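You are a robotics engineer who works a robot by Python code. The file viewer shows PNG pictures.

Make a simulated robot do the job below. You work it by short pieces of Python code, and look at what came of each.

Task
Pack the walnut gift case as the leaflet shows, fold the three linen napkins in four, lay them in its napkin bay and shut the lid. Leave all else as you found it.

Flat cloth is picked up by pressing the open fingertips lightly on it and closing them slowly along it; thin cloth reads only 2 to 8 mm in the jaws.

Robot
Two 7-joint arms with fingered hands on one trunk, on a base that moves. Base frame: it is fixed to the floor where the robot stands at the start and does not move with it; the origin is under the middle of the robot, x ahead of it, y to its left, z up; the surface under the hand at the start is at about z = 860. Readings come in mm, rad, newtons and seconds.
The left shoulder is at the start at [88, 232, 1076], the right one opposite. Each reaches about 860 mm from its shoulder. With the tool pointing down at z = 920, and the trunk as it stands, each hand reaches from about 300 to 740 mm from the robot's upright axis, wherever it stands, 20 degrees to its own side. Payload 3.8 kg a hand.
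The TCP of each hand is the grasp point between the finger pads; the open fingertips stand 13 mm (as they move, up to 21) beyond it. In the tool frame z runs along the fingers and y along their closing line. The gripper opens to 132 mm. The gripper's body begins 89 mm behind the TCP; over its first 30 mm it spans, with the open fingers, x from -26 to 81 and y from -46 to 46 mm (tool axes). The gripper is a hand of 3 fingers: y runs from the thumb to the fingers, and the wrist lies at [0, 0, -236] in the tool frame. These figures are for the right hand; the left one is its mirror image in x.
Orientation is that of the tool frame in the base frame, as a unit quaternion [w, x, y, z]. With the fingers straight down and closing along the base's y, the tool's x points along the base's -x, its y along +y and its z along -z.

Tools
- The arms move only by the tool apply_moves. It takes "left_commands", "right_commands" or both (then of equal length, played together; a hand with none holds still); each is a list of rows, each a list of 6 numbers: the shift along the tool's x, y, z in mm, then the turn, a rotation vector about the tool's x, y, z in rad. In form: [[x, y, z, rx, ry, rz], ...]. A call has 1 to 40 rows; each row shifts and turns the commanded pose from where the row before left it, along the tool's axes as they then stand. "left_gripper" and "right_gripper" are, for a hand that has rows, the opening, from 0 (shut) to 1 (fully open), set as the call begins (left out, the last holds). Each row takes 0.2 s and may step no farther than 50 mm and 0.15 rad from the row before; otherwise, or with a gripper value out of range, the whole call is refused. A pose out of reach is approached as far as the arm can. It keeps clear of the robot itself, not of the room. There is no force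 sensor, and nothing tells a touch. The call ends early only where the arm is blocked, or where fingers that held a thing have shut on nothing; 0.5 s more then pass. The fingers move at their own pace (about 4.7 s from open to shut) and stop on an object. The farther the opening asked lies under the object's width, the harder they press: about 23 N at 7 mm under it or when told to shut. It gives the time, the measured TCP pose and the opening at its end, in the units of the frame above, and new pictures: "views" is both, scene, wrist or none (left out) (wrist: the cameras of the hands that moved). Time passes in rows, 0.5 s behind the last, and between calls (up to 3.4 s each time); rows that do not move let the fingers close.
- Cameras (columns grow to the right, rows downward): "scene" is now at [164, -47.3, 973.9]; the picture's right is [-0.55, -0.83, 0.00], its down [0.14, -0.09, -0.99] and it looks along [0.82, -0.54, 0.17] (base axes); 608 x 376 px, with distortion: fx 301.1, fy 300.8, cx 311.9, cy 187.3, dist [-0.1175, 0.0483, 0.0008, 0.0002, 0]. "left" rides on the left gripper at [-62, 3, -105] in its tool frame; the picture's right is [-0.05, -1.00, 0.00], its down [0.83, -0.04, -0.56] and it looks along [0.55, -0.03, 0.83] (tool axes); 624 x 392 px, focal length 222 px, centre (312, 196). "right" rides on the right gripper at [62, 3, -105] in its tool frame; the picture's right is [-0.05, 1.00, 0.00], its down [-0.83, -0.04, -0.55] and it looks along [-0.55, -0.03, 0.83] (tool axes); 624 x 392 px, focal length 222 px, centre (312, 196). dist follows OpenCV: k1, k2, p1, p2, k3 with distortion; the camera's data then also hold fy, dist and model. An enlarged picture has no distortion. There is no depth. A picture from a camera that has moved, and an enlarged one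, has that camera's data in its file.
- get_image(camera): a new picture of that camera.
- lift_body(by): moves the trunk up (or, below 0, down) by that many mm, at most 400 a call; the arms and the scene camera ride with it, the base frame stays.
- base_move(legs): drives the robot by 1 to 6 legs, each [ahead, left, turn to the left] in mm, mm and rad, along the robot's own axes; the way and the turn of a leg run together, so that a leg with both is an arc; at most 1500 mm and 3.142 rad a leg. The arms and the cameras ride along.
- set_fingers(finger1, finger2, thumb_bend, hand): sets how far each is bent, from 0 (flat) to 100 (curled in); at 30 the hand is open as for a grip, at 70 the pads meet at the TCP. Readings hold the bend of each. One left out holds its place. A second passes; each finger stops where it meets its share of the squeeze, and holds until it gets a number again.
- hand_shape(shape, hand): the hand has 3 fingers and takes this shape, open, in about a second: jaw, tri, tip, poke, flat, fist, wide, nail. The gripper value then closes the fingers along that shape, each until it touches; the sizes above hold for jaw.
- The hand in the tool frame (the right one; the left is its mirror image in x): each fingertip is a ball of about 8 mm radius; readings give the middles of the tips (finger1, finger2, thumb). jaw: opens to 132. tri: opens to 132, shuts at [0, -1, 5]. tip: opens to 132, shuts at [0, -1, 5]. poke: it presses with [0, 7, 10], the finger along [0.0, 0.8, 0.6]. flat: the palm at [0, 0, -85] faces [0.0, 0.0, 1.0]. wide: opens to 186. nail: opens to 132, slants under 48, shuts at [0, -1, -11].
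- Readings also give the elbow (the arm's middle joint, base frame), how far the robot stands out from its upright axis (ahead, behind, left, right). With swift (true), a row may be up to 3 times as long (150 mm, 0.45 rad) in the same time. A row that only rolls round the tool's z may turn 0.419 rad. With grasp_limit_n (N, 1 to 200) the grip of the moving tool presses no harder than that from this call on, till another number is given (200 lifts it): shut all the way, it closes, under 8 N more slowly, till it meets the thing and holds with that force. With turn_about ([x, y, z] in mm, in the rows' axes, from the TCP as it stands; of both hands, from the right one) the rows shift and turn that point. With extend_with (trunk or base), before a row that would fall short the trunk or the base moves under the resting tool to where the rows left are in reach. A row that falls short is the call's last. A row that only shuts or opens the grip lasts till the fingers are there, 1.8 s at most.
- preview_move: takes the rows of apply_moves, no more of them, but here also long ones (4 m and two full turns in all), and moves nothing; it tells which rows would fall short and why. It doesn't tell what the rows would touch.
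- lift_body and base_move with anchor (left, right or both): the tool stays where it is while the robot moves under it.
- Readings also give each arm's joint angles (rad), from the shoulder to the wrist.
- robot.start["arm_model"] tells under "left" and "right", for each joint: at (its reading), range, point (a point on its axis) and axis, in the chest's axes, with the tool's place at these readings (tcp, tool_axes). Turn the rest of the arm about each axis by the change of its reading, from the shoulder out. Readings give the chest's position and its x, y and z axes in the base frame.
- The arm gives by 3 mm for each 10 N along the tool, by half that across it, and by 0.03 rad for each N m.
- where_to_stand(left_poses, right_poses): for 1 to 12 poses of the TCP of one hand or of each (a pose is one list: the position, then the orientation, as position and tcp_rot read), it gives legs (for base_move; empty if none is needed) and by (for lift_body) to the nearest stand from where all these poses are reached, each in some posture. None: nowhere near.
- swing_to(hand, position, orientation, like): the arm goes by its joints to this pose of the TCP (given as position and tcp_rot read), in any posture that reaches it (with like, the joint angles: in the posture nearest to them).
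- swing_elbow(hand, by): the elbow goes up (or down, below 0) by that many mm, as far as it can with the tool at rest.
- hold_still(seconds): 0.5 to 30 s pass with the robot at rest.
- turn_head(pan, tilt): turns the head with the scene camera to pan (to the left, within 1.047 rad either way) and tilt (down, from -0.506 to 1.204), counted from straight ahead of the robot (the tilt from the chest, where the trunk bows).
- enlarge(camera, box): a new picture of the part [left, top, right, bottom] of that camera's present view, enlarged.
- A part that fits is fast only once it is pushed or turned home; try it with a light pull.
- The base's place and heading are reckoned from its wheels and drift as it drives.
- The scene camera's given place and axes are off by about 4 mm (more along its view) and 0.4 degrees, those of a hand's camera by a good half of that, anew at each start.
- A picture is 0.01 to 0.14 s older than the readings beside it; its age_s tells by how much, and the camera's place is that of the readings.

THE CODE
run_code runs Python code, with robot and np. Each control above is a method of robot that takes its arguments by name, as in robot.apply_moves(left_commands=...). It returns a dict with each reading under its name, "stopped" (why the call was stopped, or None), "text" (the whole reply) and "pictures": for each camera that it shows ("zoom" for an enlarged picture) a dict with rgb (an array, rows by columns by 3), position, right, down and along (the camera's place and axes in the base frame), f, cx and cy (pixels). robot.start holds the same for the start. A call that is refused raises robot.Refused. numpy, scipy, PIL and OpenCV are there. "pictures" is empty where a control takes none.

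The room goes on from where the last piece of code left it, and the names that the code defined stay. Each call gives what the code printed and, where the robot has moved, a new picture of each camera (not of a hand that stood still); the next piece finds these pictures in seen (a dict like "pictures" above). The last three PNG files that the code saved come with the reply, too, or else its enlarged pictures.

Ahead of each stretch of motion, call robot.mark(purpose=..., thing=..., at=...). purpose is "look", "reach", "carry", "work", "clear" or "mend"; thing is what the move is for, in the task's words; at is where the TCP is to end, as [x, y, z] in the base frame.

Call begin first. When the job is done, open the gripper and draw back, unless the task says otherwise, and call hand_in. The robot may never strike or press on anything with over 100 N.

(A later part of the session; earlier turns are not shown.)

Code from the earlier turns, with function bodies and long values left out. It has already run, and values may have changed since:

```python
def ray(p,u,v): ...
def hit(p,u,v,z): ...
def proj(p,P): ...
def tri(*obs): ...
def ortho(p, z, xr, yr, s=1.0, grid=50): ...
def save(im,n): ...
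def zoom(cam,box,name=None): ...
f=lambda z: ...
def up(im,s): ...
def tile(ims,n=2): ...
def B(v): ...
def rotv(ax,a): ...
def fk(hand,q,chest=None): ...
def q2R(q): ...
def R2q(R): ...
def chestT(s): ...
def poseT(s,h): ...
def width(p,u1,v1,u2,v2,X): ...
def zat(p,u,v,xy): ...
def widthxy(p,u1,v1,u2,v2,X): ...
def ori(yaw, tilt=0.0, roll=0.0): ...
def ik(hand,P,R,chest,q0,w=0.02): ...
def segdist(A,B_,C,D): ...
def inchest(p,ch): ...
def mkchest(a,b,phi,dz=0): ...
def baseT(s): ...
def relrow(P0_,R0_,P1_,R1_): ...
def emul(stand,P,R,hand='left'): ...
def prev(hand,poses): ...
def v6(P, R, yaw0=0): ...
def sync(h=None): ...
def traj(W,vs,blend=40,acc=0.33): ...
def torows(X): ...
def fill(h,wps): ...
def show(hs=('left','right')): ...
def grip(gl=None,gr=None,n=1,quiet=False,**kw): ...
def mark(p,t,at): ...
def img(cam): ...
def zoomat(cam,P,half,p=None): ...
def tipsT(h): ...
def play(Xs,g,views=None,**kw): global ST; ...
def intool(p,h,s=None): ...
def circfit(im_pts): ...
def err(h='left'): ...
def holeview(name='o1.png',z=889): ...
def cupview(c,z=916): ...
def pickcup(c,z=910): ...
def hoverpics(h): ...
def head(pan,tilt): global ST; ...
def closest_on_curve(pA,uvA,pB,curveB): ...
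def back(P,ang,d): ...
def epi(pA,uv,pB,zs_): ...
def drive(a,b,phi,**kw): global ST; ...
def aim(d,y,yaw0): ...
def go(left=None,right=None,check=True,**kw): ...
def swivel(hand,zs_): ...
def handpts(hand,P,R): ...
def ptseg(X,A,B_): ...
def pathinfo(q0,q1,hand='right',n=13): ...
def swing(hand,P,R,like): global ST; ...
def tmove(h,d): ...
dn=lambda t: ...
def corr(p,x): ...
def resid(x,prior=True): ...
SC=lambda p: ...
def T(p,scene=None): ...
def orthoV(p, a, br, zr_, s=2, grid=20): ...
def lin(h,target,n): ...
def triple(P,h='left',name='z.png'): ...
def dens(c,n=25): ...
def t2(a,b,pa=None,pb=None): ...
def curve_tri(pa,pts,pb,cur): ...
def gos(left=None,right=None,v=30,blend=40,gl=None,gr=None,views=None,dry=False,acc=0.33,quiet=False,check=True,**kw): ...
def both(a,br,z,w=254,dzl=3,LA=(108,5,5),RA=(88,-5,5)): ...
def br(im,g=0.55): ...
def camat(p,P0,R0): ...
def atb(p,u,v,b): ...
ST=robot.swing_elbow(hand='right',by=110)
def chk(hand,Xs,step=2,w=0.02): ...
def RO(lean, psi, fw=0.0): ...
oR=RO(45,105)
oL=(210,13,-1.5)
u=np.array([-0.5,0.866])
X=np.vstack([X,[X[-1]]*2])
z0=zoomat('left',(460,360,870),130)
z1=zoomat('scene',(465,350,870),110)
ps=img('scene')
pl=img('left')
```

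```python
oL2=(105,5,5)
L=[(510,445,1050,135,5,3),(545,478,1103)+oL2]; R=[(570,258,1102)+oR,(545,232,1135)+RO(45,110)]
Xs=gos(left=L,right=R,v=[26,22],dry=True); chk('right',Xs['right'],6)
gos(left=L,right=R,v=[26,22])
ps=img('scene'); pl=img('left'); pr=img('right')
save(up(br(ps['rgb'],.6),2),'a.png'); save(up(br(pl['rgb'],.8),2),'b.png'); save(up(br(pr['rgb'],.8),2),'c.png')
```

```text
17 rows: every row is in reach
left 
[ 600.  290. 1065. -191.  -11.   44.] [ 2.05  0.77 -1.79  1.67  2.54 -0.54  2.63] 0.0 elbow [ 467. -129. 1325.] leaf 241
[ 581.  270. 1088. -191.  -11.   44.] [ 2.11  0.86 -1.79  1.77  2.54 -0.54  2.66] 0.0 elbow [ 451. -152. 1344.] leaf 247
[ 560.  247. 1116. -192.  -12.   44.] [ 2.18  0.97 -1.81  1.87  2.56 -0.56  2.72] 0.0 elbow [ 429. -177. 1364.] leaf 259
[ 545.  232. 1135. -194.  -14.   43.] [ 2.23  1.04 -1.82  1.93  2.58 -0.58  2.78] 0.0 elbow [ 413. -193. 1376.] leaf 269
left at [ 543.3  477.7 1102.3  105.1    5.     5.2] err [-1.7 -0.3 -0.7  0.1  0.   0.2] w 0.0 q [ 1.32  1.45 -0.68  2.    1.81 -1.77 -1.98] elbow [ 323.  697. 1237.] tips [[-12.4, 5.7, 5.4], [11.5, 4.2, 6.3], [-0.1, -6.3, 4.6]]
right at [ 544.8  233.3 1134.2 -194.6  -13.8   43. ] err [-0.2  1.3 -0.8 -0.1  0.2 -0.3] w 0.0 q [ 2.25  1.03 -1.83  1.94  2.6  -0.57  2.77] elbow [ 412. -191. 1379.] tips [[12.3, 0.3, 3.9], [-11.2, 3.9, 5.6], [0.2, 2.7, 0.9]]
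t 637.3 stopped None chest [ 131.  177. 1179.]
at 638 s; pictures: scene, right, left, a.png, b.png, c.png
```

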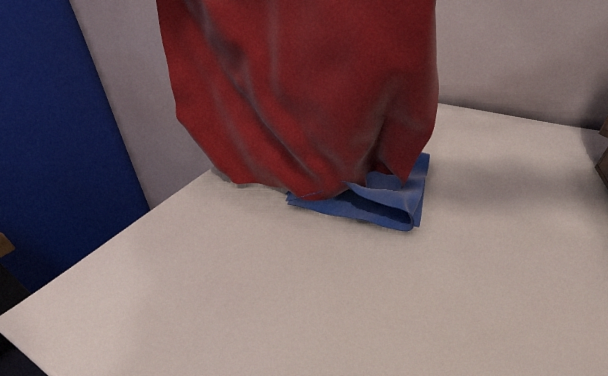

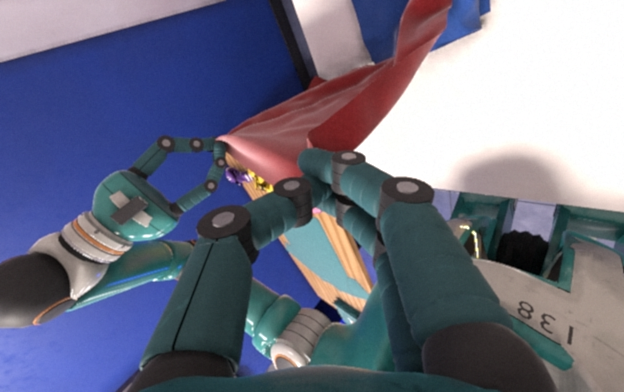

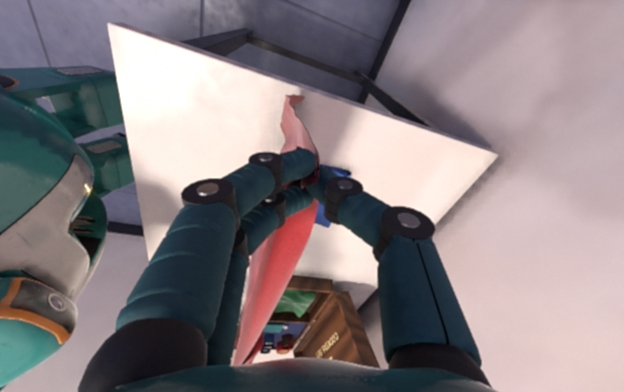

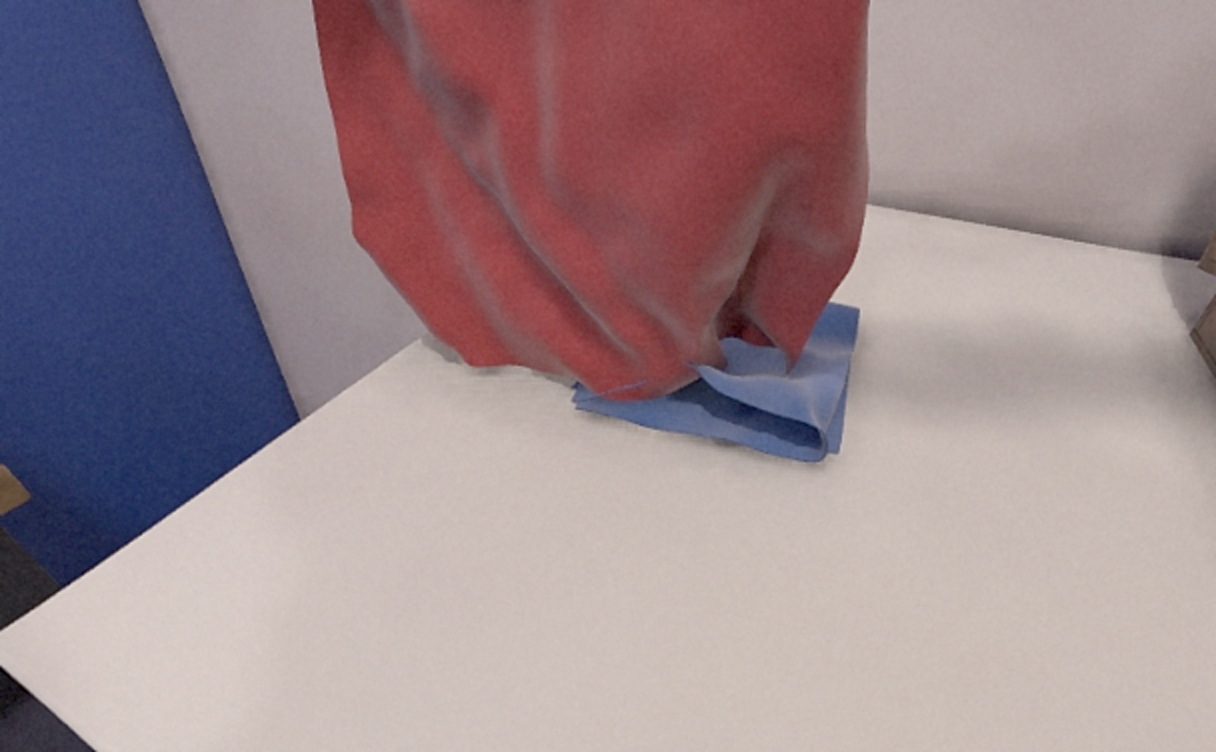

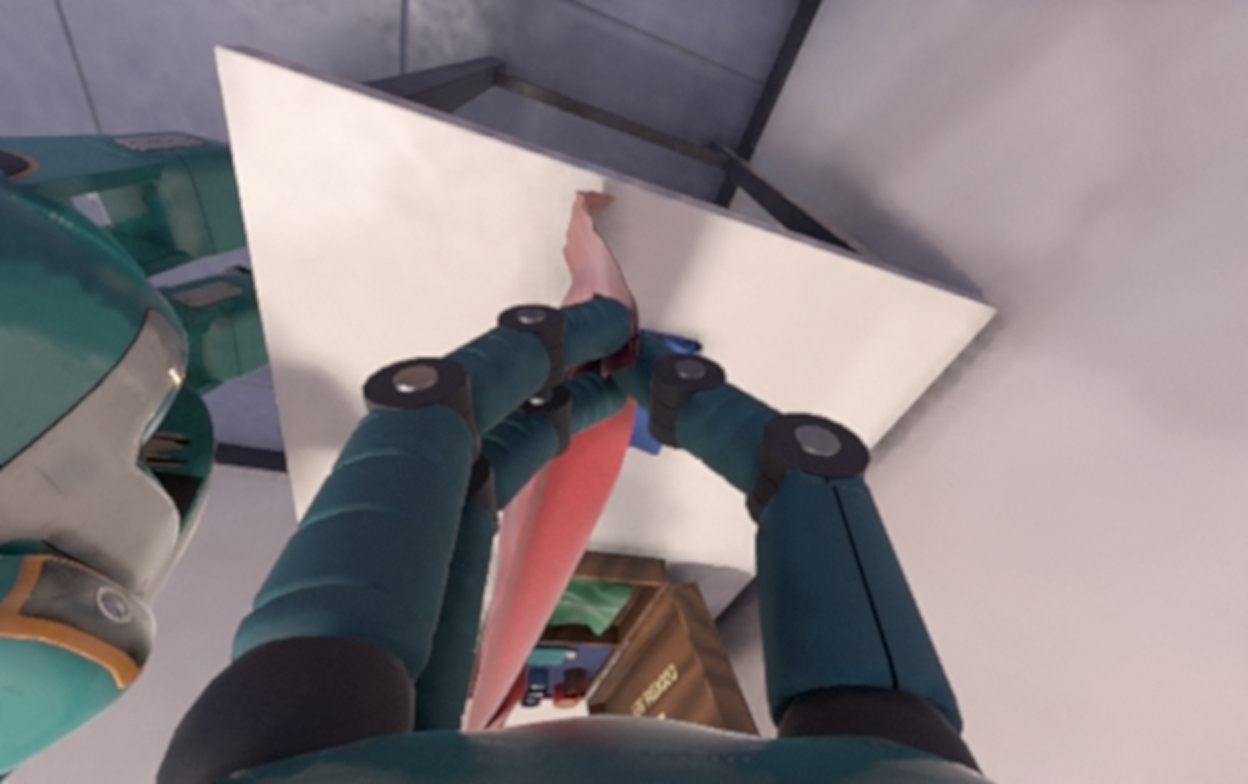

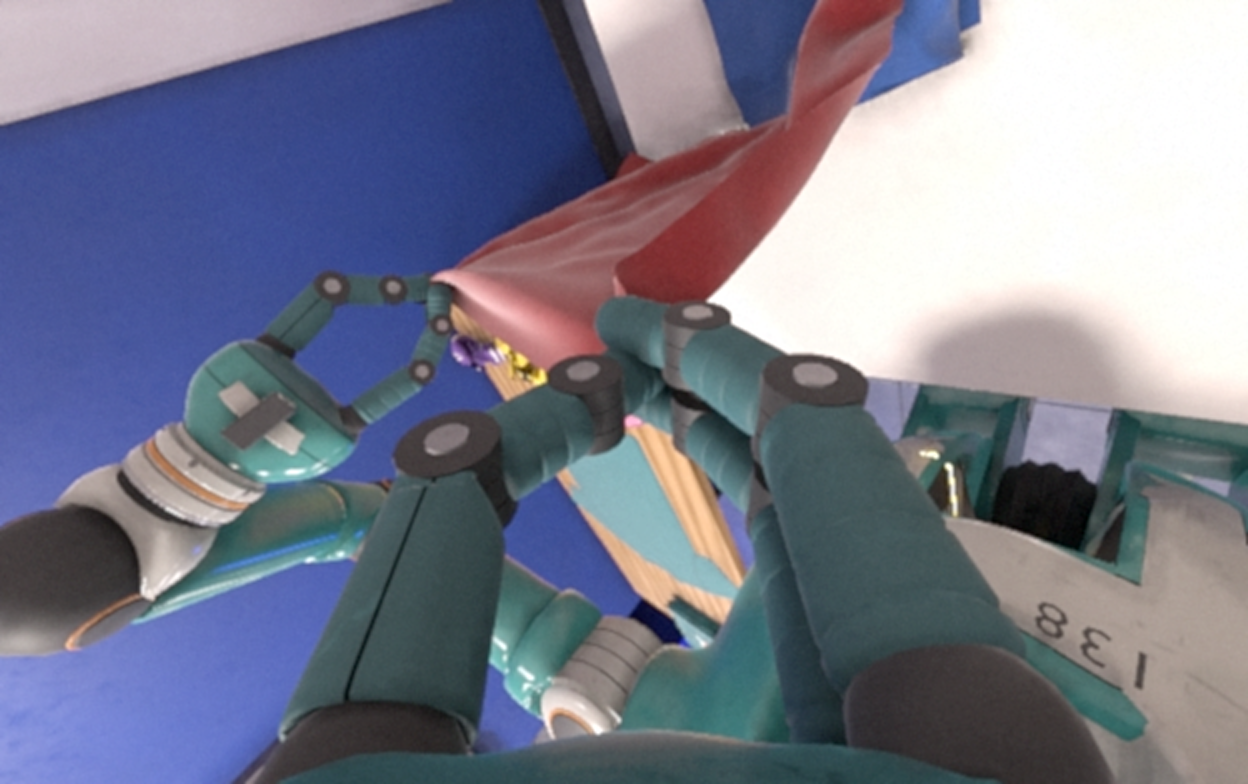

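```python
ps=img('scene'); pl=img('left'); pr=img('right')
save(br(up(ps['rgb'],2),0.7),'s.png'); save(br(up(pl['rgb'],2),0.7),'l.png'); save(br(up(pr['rgb'],2),0.7),'r.png')
print(ST['text'])
```

```text
t: 637.3
left_position: [684.1, 235.3, 1102.3]
left_tcp_rot: [-0.003, -0.661, 0.748, -0.063]
left_width: 0.0
left_shape: tip
left_bend: [71.0, 71.0, 70.0]
left_fingertips: [[-12.4, 5.7, 5.4], [11.5, 4.2, 6.3], [-0.1, -6.3, 4.6]]
left_joint angles: [1.325, 1.454, -0.682, 1.997, 1.806, -1.768, -1.976]
left_elbow: [564.1, 522.0, 1237.0]
right_position: [592.6, 8.6, 1134.2]
right_tcp_rot: [-0.38, 0.862, -0.334, 0.009]
right_width: 0.0
right_shape: jaw
right_bend: [73.0, 71.0, 70.0]
right_fingertips: [[12.3, 0.3, 3.9], [-11.2, 3.9, 5.6], [0.2, 2.7, 0.9]]
right_joint angles: [2.25, 1.03, -1.834, 1.936, 2.597, -0.574, 2.773]
right_elbow: [309.0, -333.1, 1379.0]
left joints allow a turn about the tool's z of: [1.047, -5.061]
right joints allow a turn about the tool's z of: [0.349, -6.283]
trunk travel left (down, up): [-476.0, 6.0]
robot x, y, heading: [201.0, 108.4, -0.375]
stands out: [480.0, 280.0, 590.0, 440.0]
chest position: [188.7, 114.1, 1179.3]
chest axes: [[0.92, -0.3625, -0.1491], [0.3666, 0.9304, 0.0], [0.1387, -0.0546, 0.9888]]
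head pan, tilt: [0.45, 0.618]
at 638 s; pictures: s.png, l.png, r.png
```

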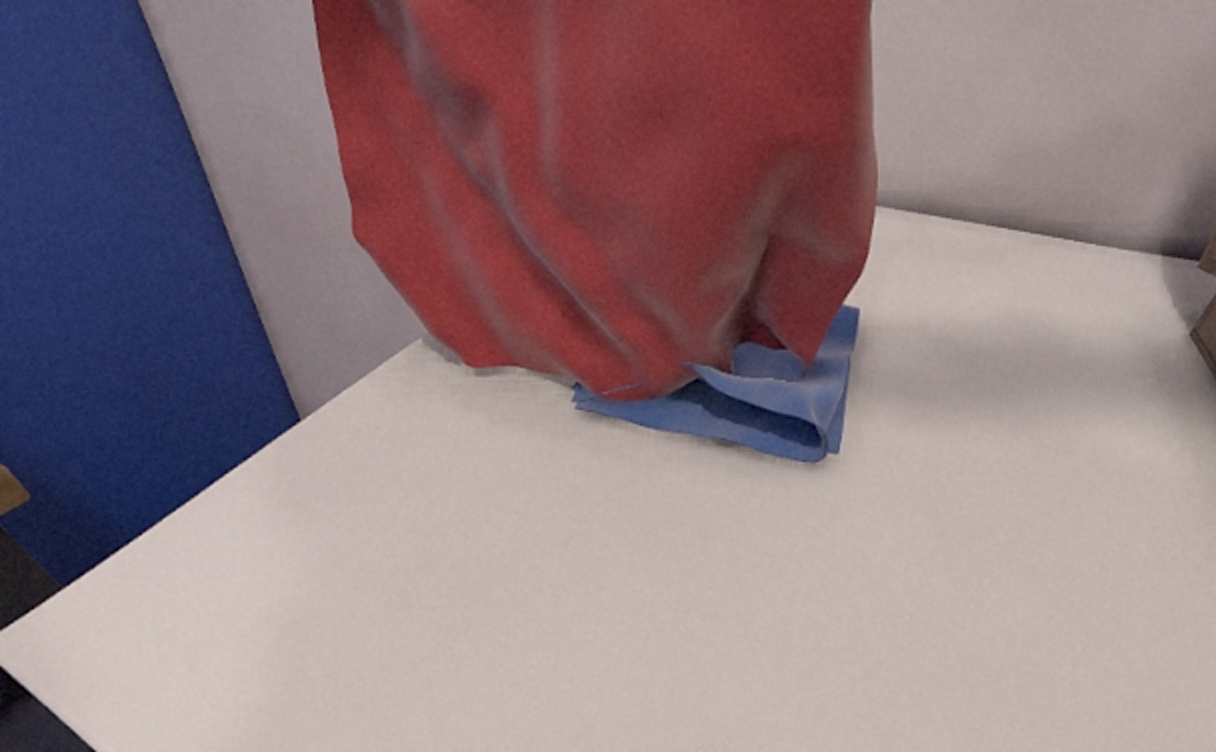

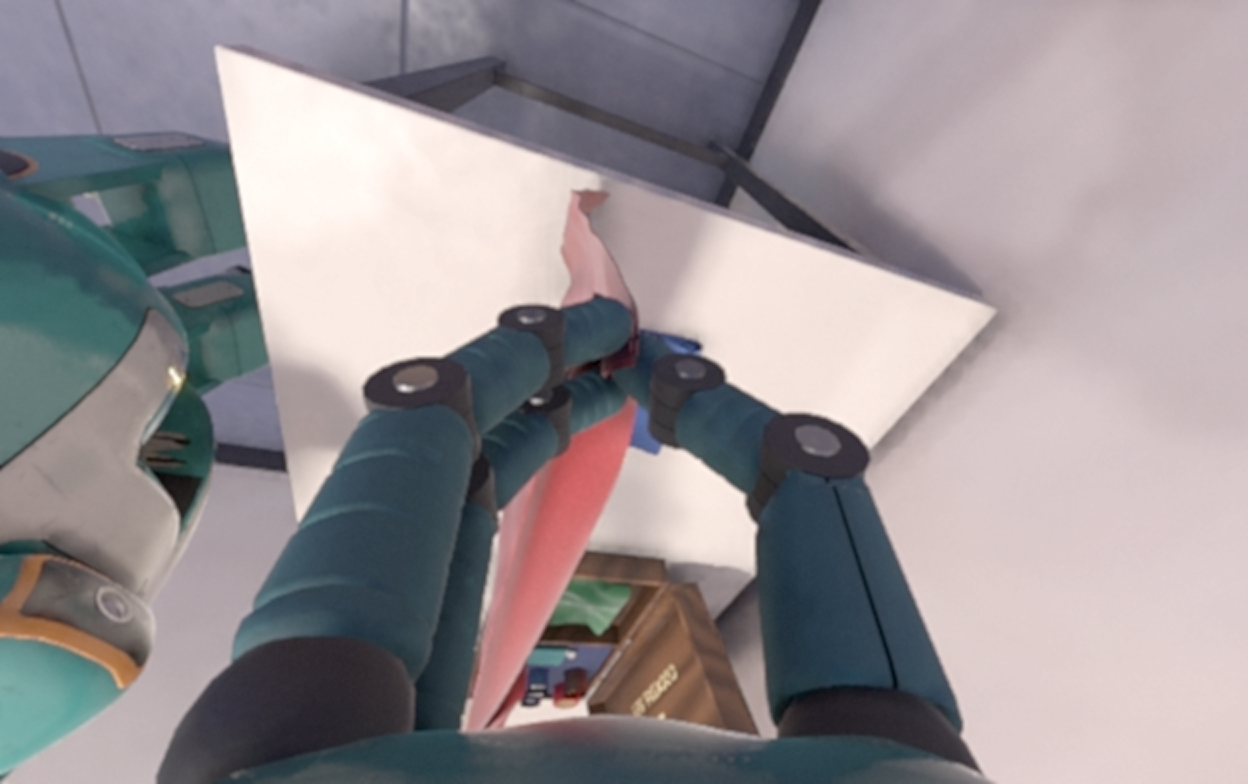

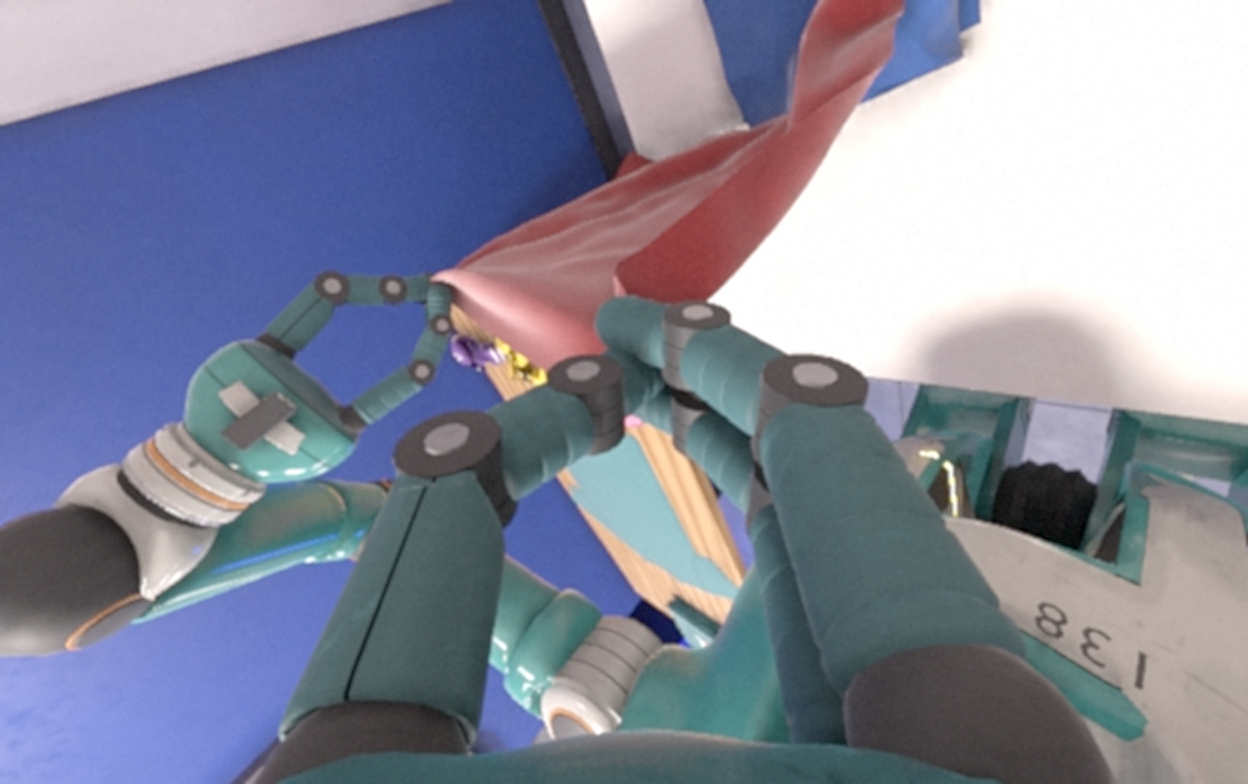

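```python
zs=T(zoom('scene',[160,90,450,269])); zl=T(zoom('left',[240,70,400,171])); zr=T(zoom('right',[280,0,500,138]))
save(br(up(zs['rgb'],2),0.7),'s.png'); save(br(up(zl['rgb'],2),0.9),'l.png'); save(br(up(zr['rgb'],2),0.9),'r.png')
print(zs['rgb'].shape, zl['rgb'].shape, zr['rgb'].shape)
```

```text
(378, 608, 3) (392, 624, 3) (392, 624, 3)
at 638 s; pictures: s.png, l.png, r.png
```

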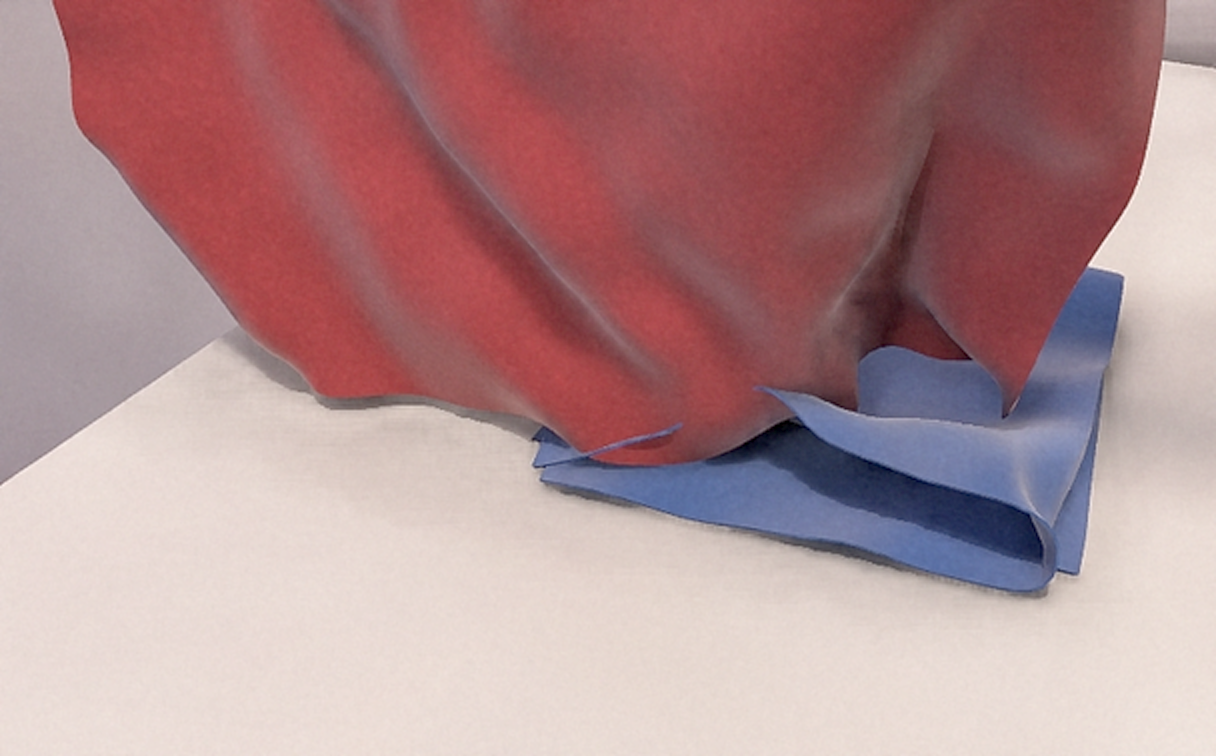

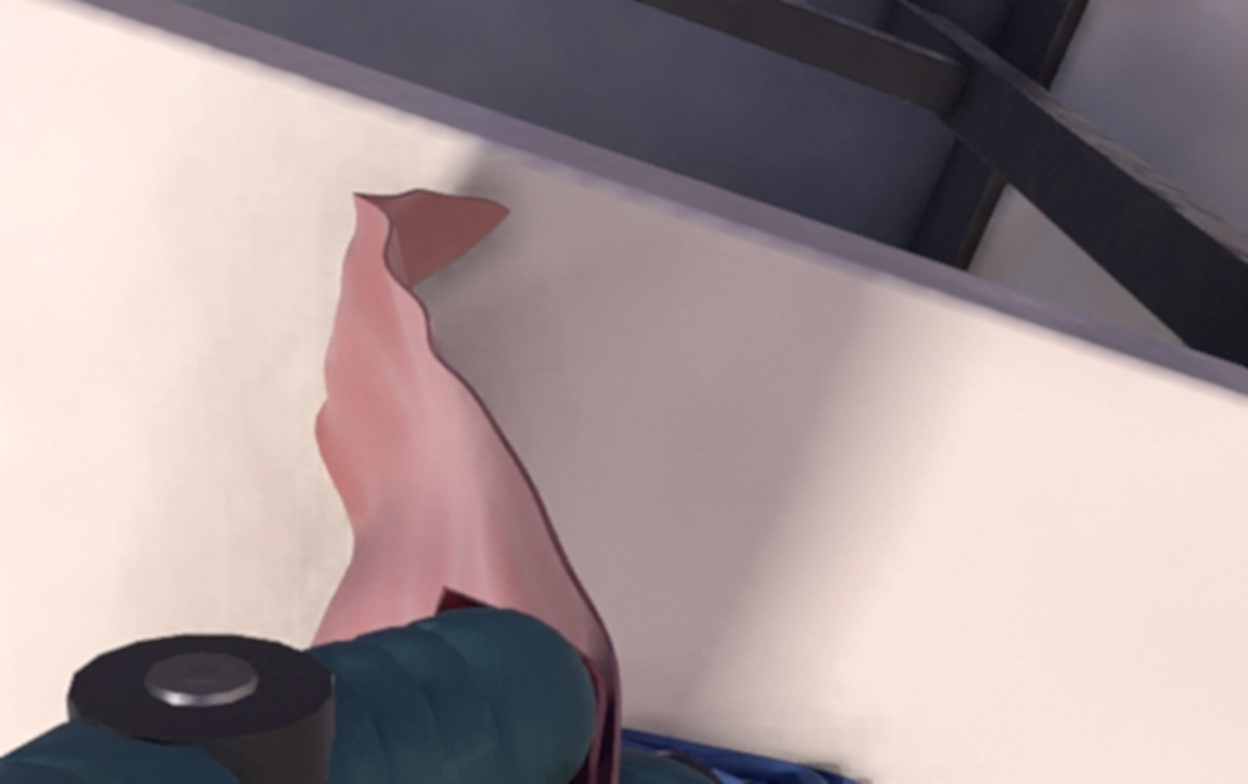

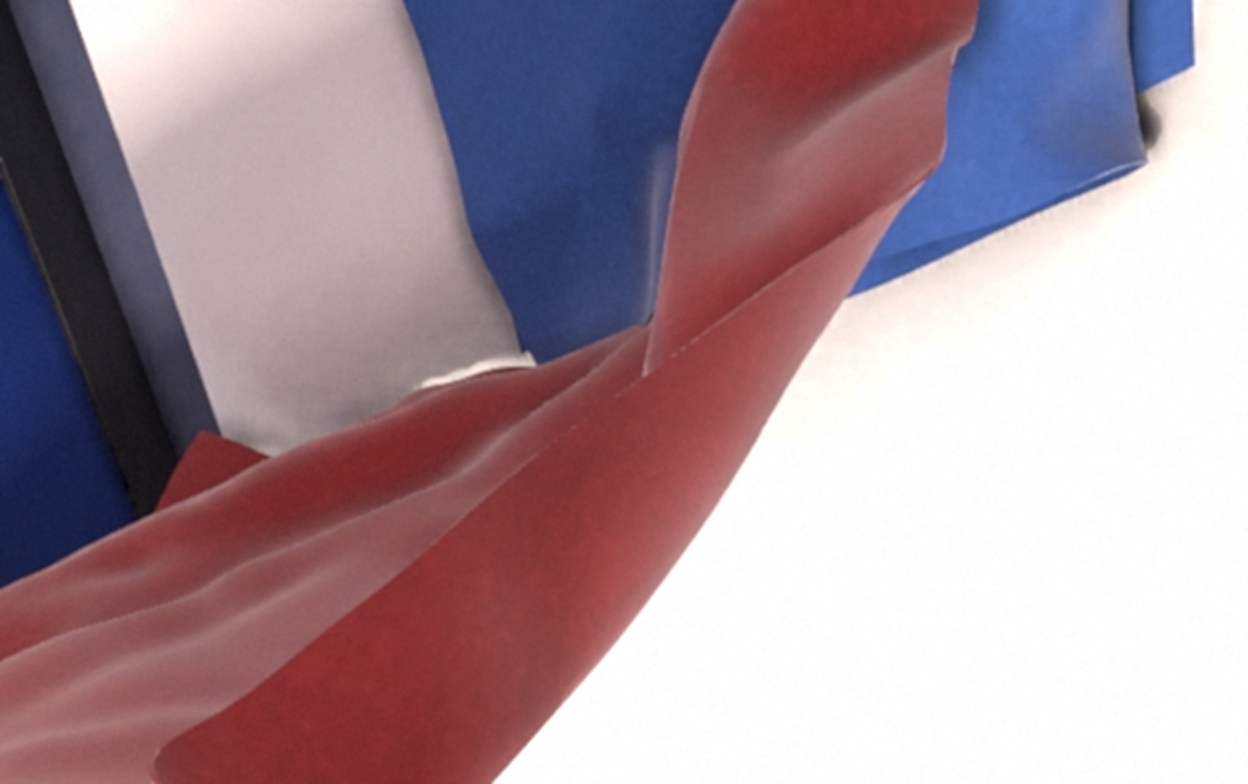

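```python
print('C tip l-r', t2((510,211),(205,432),zl,zr))
print('C l hit', hit(zl,255,105.5,863), 'r hit', hit(zr,102.5,216,863))
for nm,(u,v) in dict(a=(320,397),b=(240,325),c=(75,120),d=(420,395),e=(540,422),f=(590,455),g=(680,425),h=(758,388),B=(1005,416)).items():
    print(nm,[hit(zs,u/2,v/2,z).round(0) for z in (863,875,890)])
for q in [(355,194),(420,190),(510,211)]:
    for s in [(320,397),(240,325),(75,120)]:
        print(q,s,t2(s,q,zs,zl))
```

```text
C tip l-r (array([560.13, 467.89, 877.51]), [1.1, 1.1])
C l hit [561.11 464.24 863.  ] r hit [559.29 483.28 863.  ]
a [array([540., 427., 863.]), array([527., 414., 875.]), array([511., 398., 890.])]
b [array([561., 474., 863.]), array([546., 459., 875.]), array([529., 439., 890.])]
c [array([659., 652., 863.]), array([639., 625., 875.]), array([614., 592., 890.])]
d [array([554., 402., 863.]), array([540., 391., 875.]), array([523., 377., 890.])]
e [array([557., 365., 863.]), array([543., 356., 875.]), array([526., 344., 890.])]
f [array([550., 345., 863.]), array([537., 337., 875.]), array([520., 328., 890.])]
g [array([573., 329., 863.]), array([558., 322., 875.]), array([539., 314., 890.])]
h [array([599., 317., 863.]), array([582., 311., 875.]), array([562., 303., 890.])]
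B [array([616., 250., 863.]), array([598., 248., 875.]), array([576., 246., 890.])]
(355, 194) (320, 397) (array([543.59, 446.96, 848.67]), [12.3, 12.3])
(355, 194) (240, 325) (array([537.44, 458.18, 877.1 ]), [6.4, 6.4])
(355, 194) (75, 120) (array([527.88, 478.94, 941.43]), [0.7, 0.7])
(420, 190) (320, 397) (array([553.33, 452.04, 842.44]), [9.0, 9.0])
(420, 190) (240, 325) (array([546.05, 463.07, 872.48]), [3.3, 3.3])
(420, 190) (75, 120) (array([534.39, 483.21, 939.4 ]), [3.4, 3.4])
(510, 211) (320, 397) (array([566.91, 456.34, 835.98]), [2.4, 2.4])
(510, 211) (240, 325) (array([557.94, 467.21, 868.05]), [2.9, 2.9])
(510, 211) (75, 120) (array([543.28, 486.85, 937.91]), [8.4, 8.4])
at 638 s; pictures: none, as the robot has not moved
```

```python
R=tuple(RO(45,110)); L=(105,5,5)
lw=[(508,479,1108)+L,(520,481,1092)+L,(570,483,1074)+L]
rw=[(520,234,1137)+R,(528,235,1124)+R,(572,235,1108)+R]
Xs=gos(left=lw,right=rw,v=12,blend=15,dry=True)
chk('right',Xs['right'],4); chk('left',Xs['left'],6)
```

```text
10 rows: every row is in reach
left 
[ 545.  232. 1135. -194.  -14.   43.] [ 2.25  1.03 -1.83  1.94  2.6  -0.58  2.77] 0.0 elbow [ 412. -192. 1378.] leaf 271
[ 524.  235. 1130. -194.  -14.   43.] [ 2.28  1.04 -1.86  2.02  2.58 -0.52  2.81] 0.0 elbow [ 406. -193. 1386.] leaf 279
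[ 557.  235. 1113. -194.  -14.   43.] [ 2.19  1.   -1.84  1.9   2.59 -0.55  2.73] 0.0 elbow [ 424. -186. 1366.] leaf 260
[ 572.  235. 1108. -194.  -14.   43.] [ 2.16  0.98 -1.82  1.85  2.59 -0.58  2.7 ] 0.0 elbow [ 431. -182. 1358.] leaf 252
[ 545.  478. 1103.  105.    5.    5.] [ 1.33  1.45 -0.69  1.99  1.8  -1.78 -1.98] 0.0 elbow [ 325.  696. 1236.] leaf 740
[ 532.  481. 1088.  105.    5.    5.] [ 1.27  1.49 -0.68  2.05  1.81 -1.72 -1.97] 0.0 elbow [ 310.  704. 1236.] leaf 744
[ 570.  483. 1074.  105.    5.    5.] [ 1.29  1.4  -0.73  1.93  1.72 -1.73 -2.04] 0.0 elbow [ 335.  692. 1222.] leaf 749
at 638 s; pictures: scene
```

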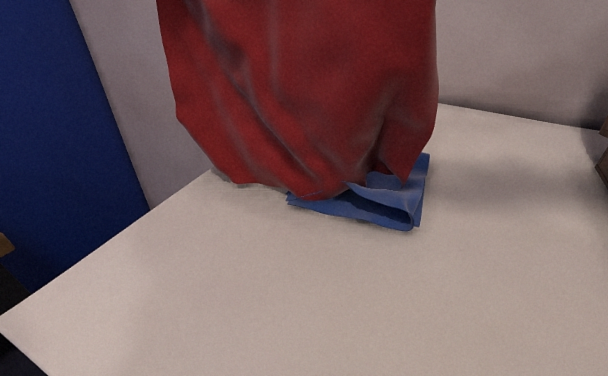

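```python
mark('work','red napkin, first fold',(572,235,1108))
gos(left=lw,right=rw,v=10,blend=15)
def look3(sb=(160,90,450,269),lb=None,rb=None,g=0.75):
    global zs,zl,zr
    zs=T(zoom('scene',sb)); zl=T(zoom('left',lb)) if lb else img('left'); zr=T(zoom('right',rb)) if rb else img('right')
    save(br(up(zs['rgb'],2),0.7),'s.png'); save(br(up(zl['rgb'],2),0.9),'l.png'); save(br(up(zr['rgb'],2),0.9),'r.png')
look3(lb=(200,50,420,188),rb=(260,0,540,176))
```

```text
left at [ 568.5  482.4 1073.9  105.1    5.     5.2] err [-1.5 -0.6 -0.1  0.1  0.   0.2] w 0.0 q [ 1.28  1.4  -0.71  1.93  1.72 -1.73 -2.03] elbow [ 334.  693. 1220.] tips [[-12.4, 5.7, 5.4], [11.5, 4.2, 6.3], [-0.1, -6.3, 4.6]]
right at [ 571.2  235.6 1108.1 -194.5  -14.    43.4] err [-0.8  0.6  0.1 -0.  -0.   0.2] w 0.0 q [ 2.15  0.98 -1.81  1.85  2.57 -0.58  2.72] elbow [ 431. -184. 1356.] tips [[12.3, 0.3, 3.9], [-11.2, 3.9, 5.6], [0.2, 2.7, 0.9]]
t 640.8 stopped None chest [ 131.  177. 1179.]
at 642 s; pictures: scene, right, left, s.png, l.png, r.png
```

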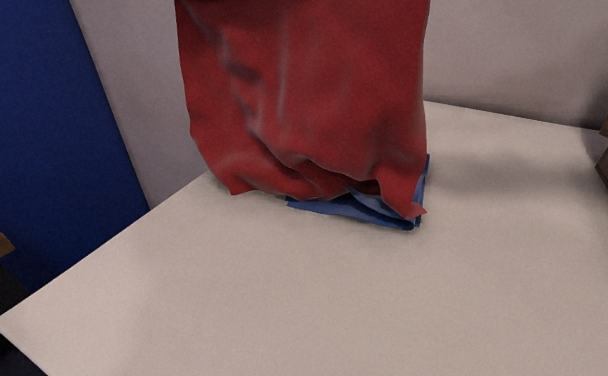

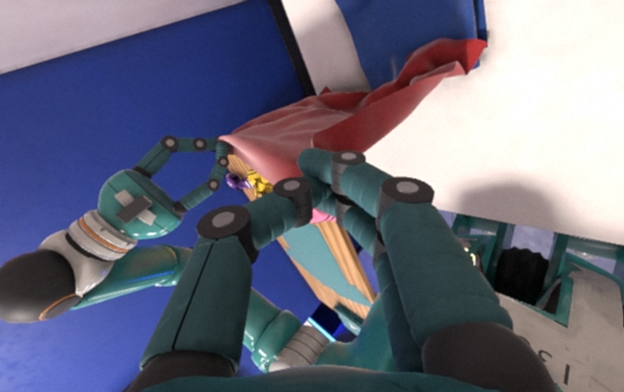

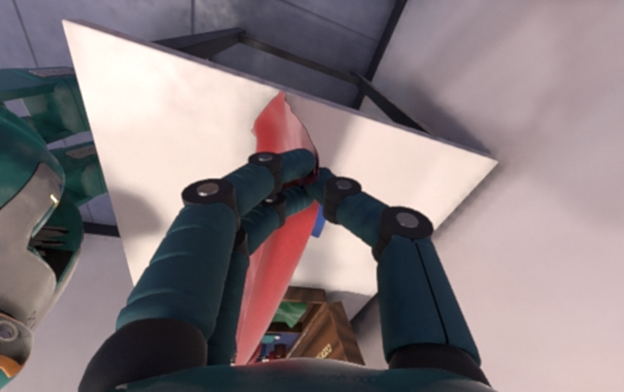

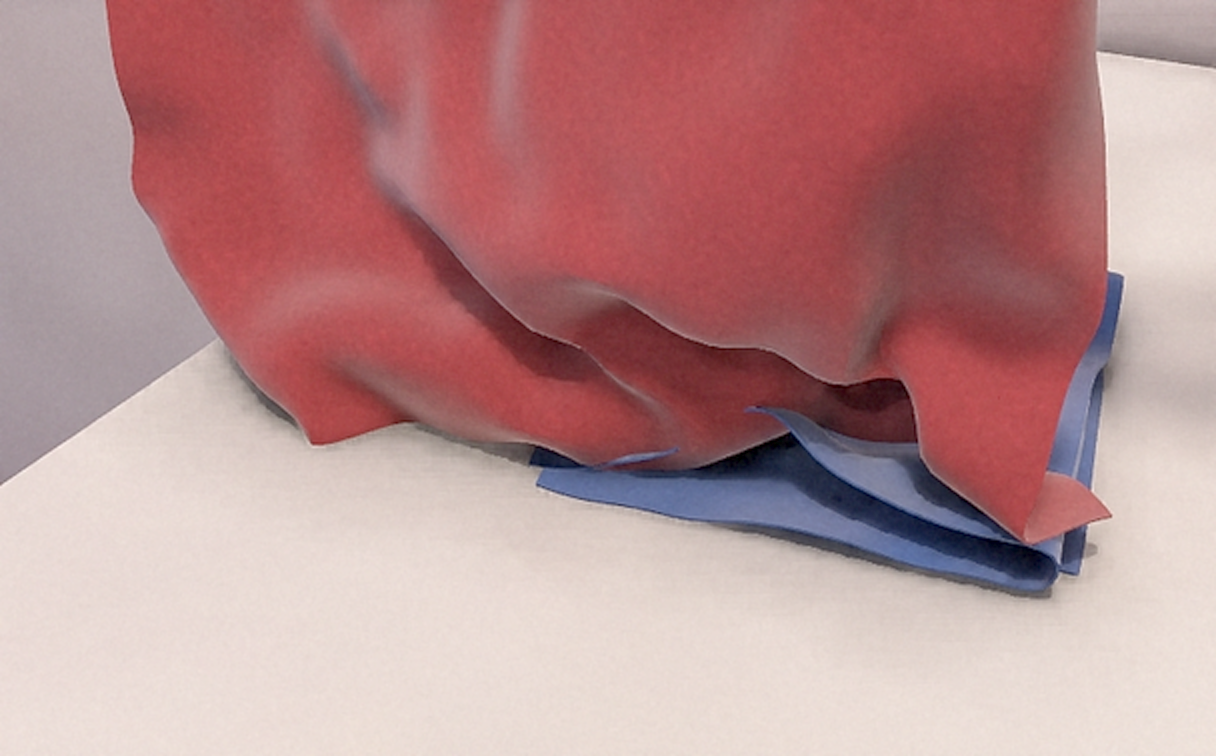

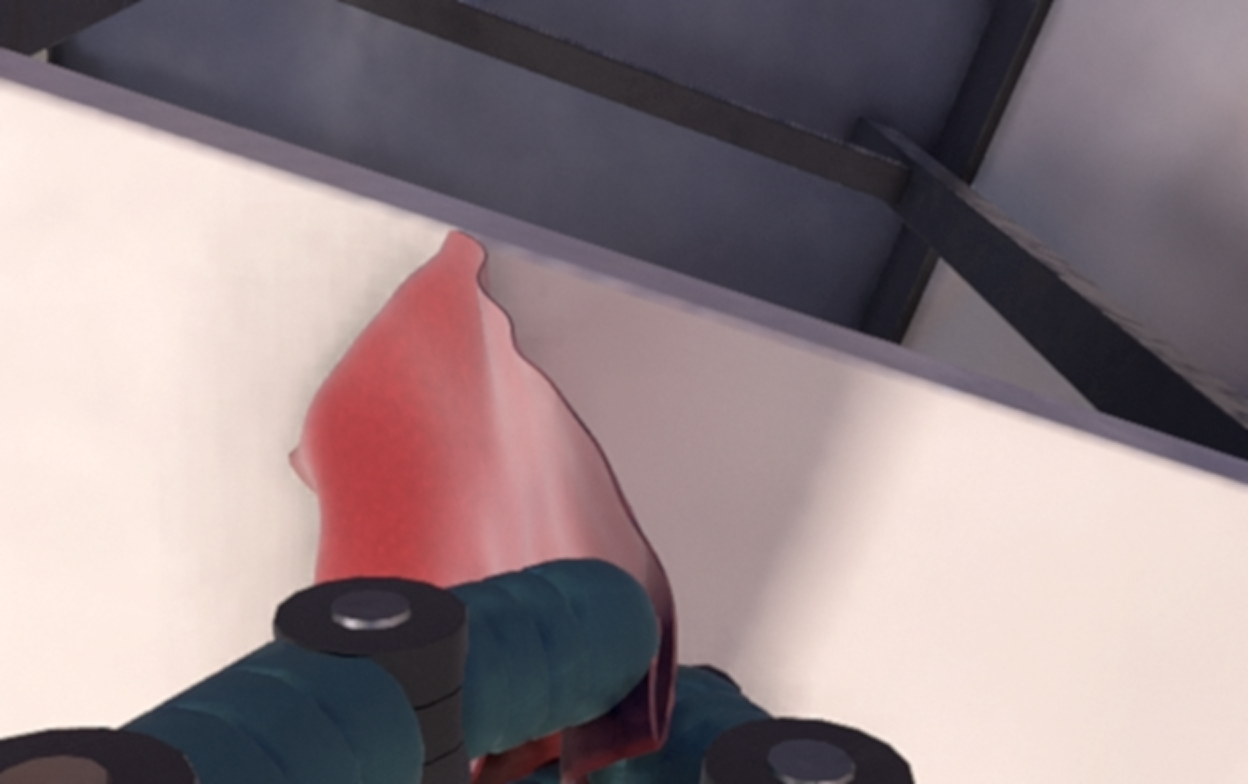

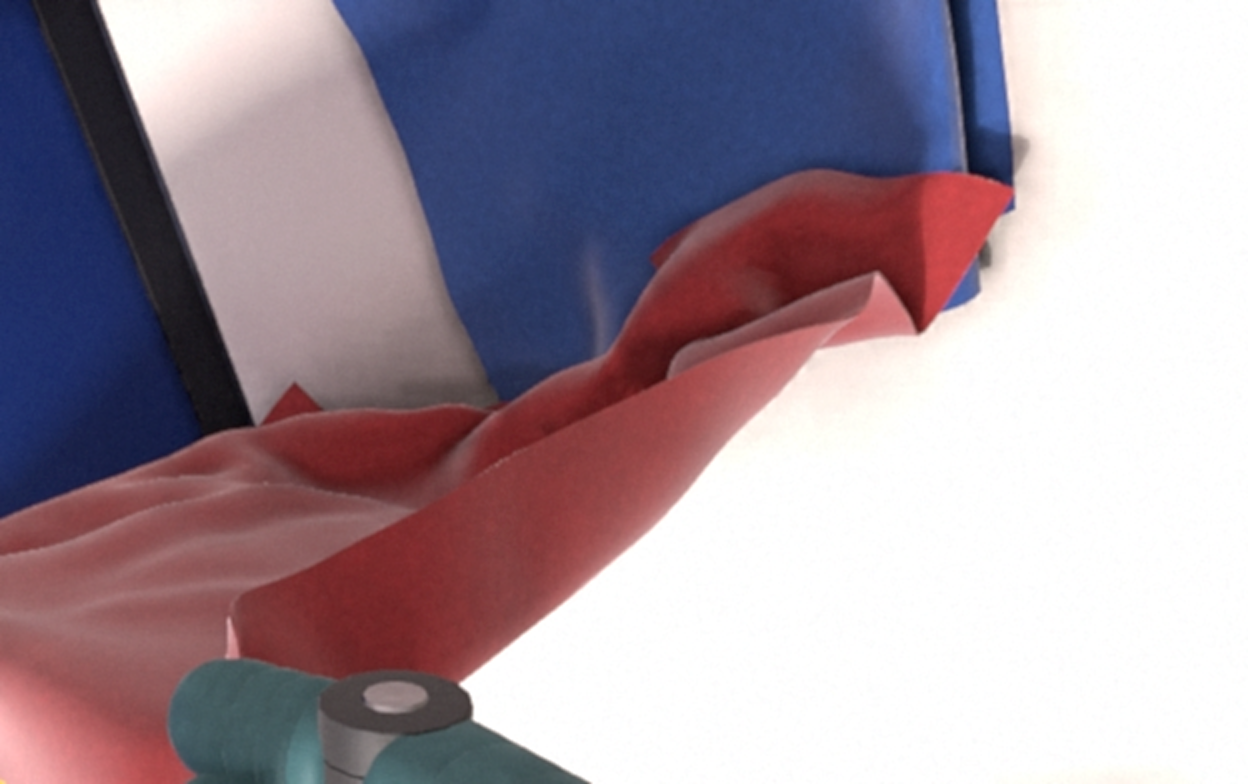

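```python
lw=[(660,487,1080)+L]; rw=[(655,238,1112)+R]
Xs=gos(left=lw,right=rw,v=12,blend=15,dry=True); chk('right',Xs['right'],6)
mark('work','red napkin, first fold',(655,238,1112))
gos(left=lw,right=rw,v=12,blend=15)
look3(lb=(160,50,420,213),rb=(260,0,540,176))
```

```text
9 rows: every row is in reach
left 
[ 572.  235. 1108. -194.  -14.   43.] [ 2.15  0.98 -1.81  1.85  2.58 -0.58  2.72] 0.0 elbow [ 431. -183. 1356.] leaf 250
[ 629.  237. 1111. -194.  -14.   43.] [ 2.07  0.9  -1.75  1.59  2.62 -0.73  2.6 ] 0.0 elbow [ 451. -164. 1334.] leaf 234
[ 655.  238. 1112. -194.  -14.   43.] [ 2.04  0.85 -1.73  1.46  2.64 -0.8   2.56] 0.0 elbow [ 460. -152. 1324.] leaf 230
left at [ 658.7  486.9 1081.2  105.1    4.8    5.1] err [-1.3 -0.1  1.2  0.1 -0.2  0.1] w 0.0 q [ 1.42  1.18 -0.8   1.54  1.58 -1.8  -2.22] elbow [ 394.  648. 1212.] tips [[-12.4, 5.7, 5.4], [11.5, 4.2, 6.3], [-0.1, -6.3, 4.6]]
right at [ 654.9  238.7 1113.  -194.5  -14.1   43.5] err [-0.1  0.7  1.  -0.  -0.1  0.3] w 0.0 q [ 2.02  0.86 -1.69  1.47  2.6  -0.8   2.58] elbow [ 463. -155. 1319.] tips [[12.3, 0.3, 3.9], [-11.2, 3.9, 5.6], [0.2, 2.7, 0.9]]
t 644.0 stopped None chest [ 132.  177. 1179.]
at 645 s; pictures: scene, right, left, s.png, l.png, r.png
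```

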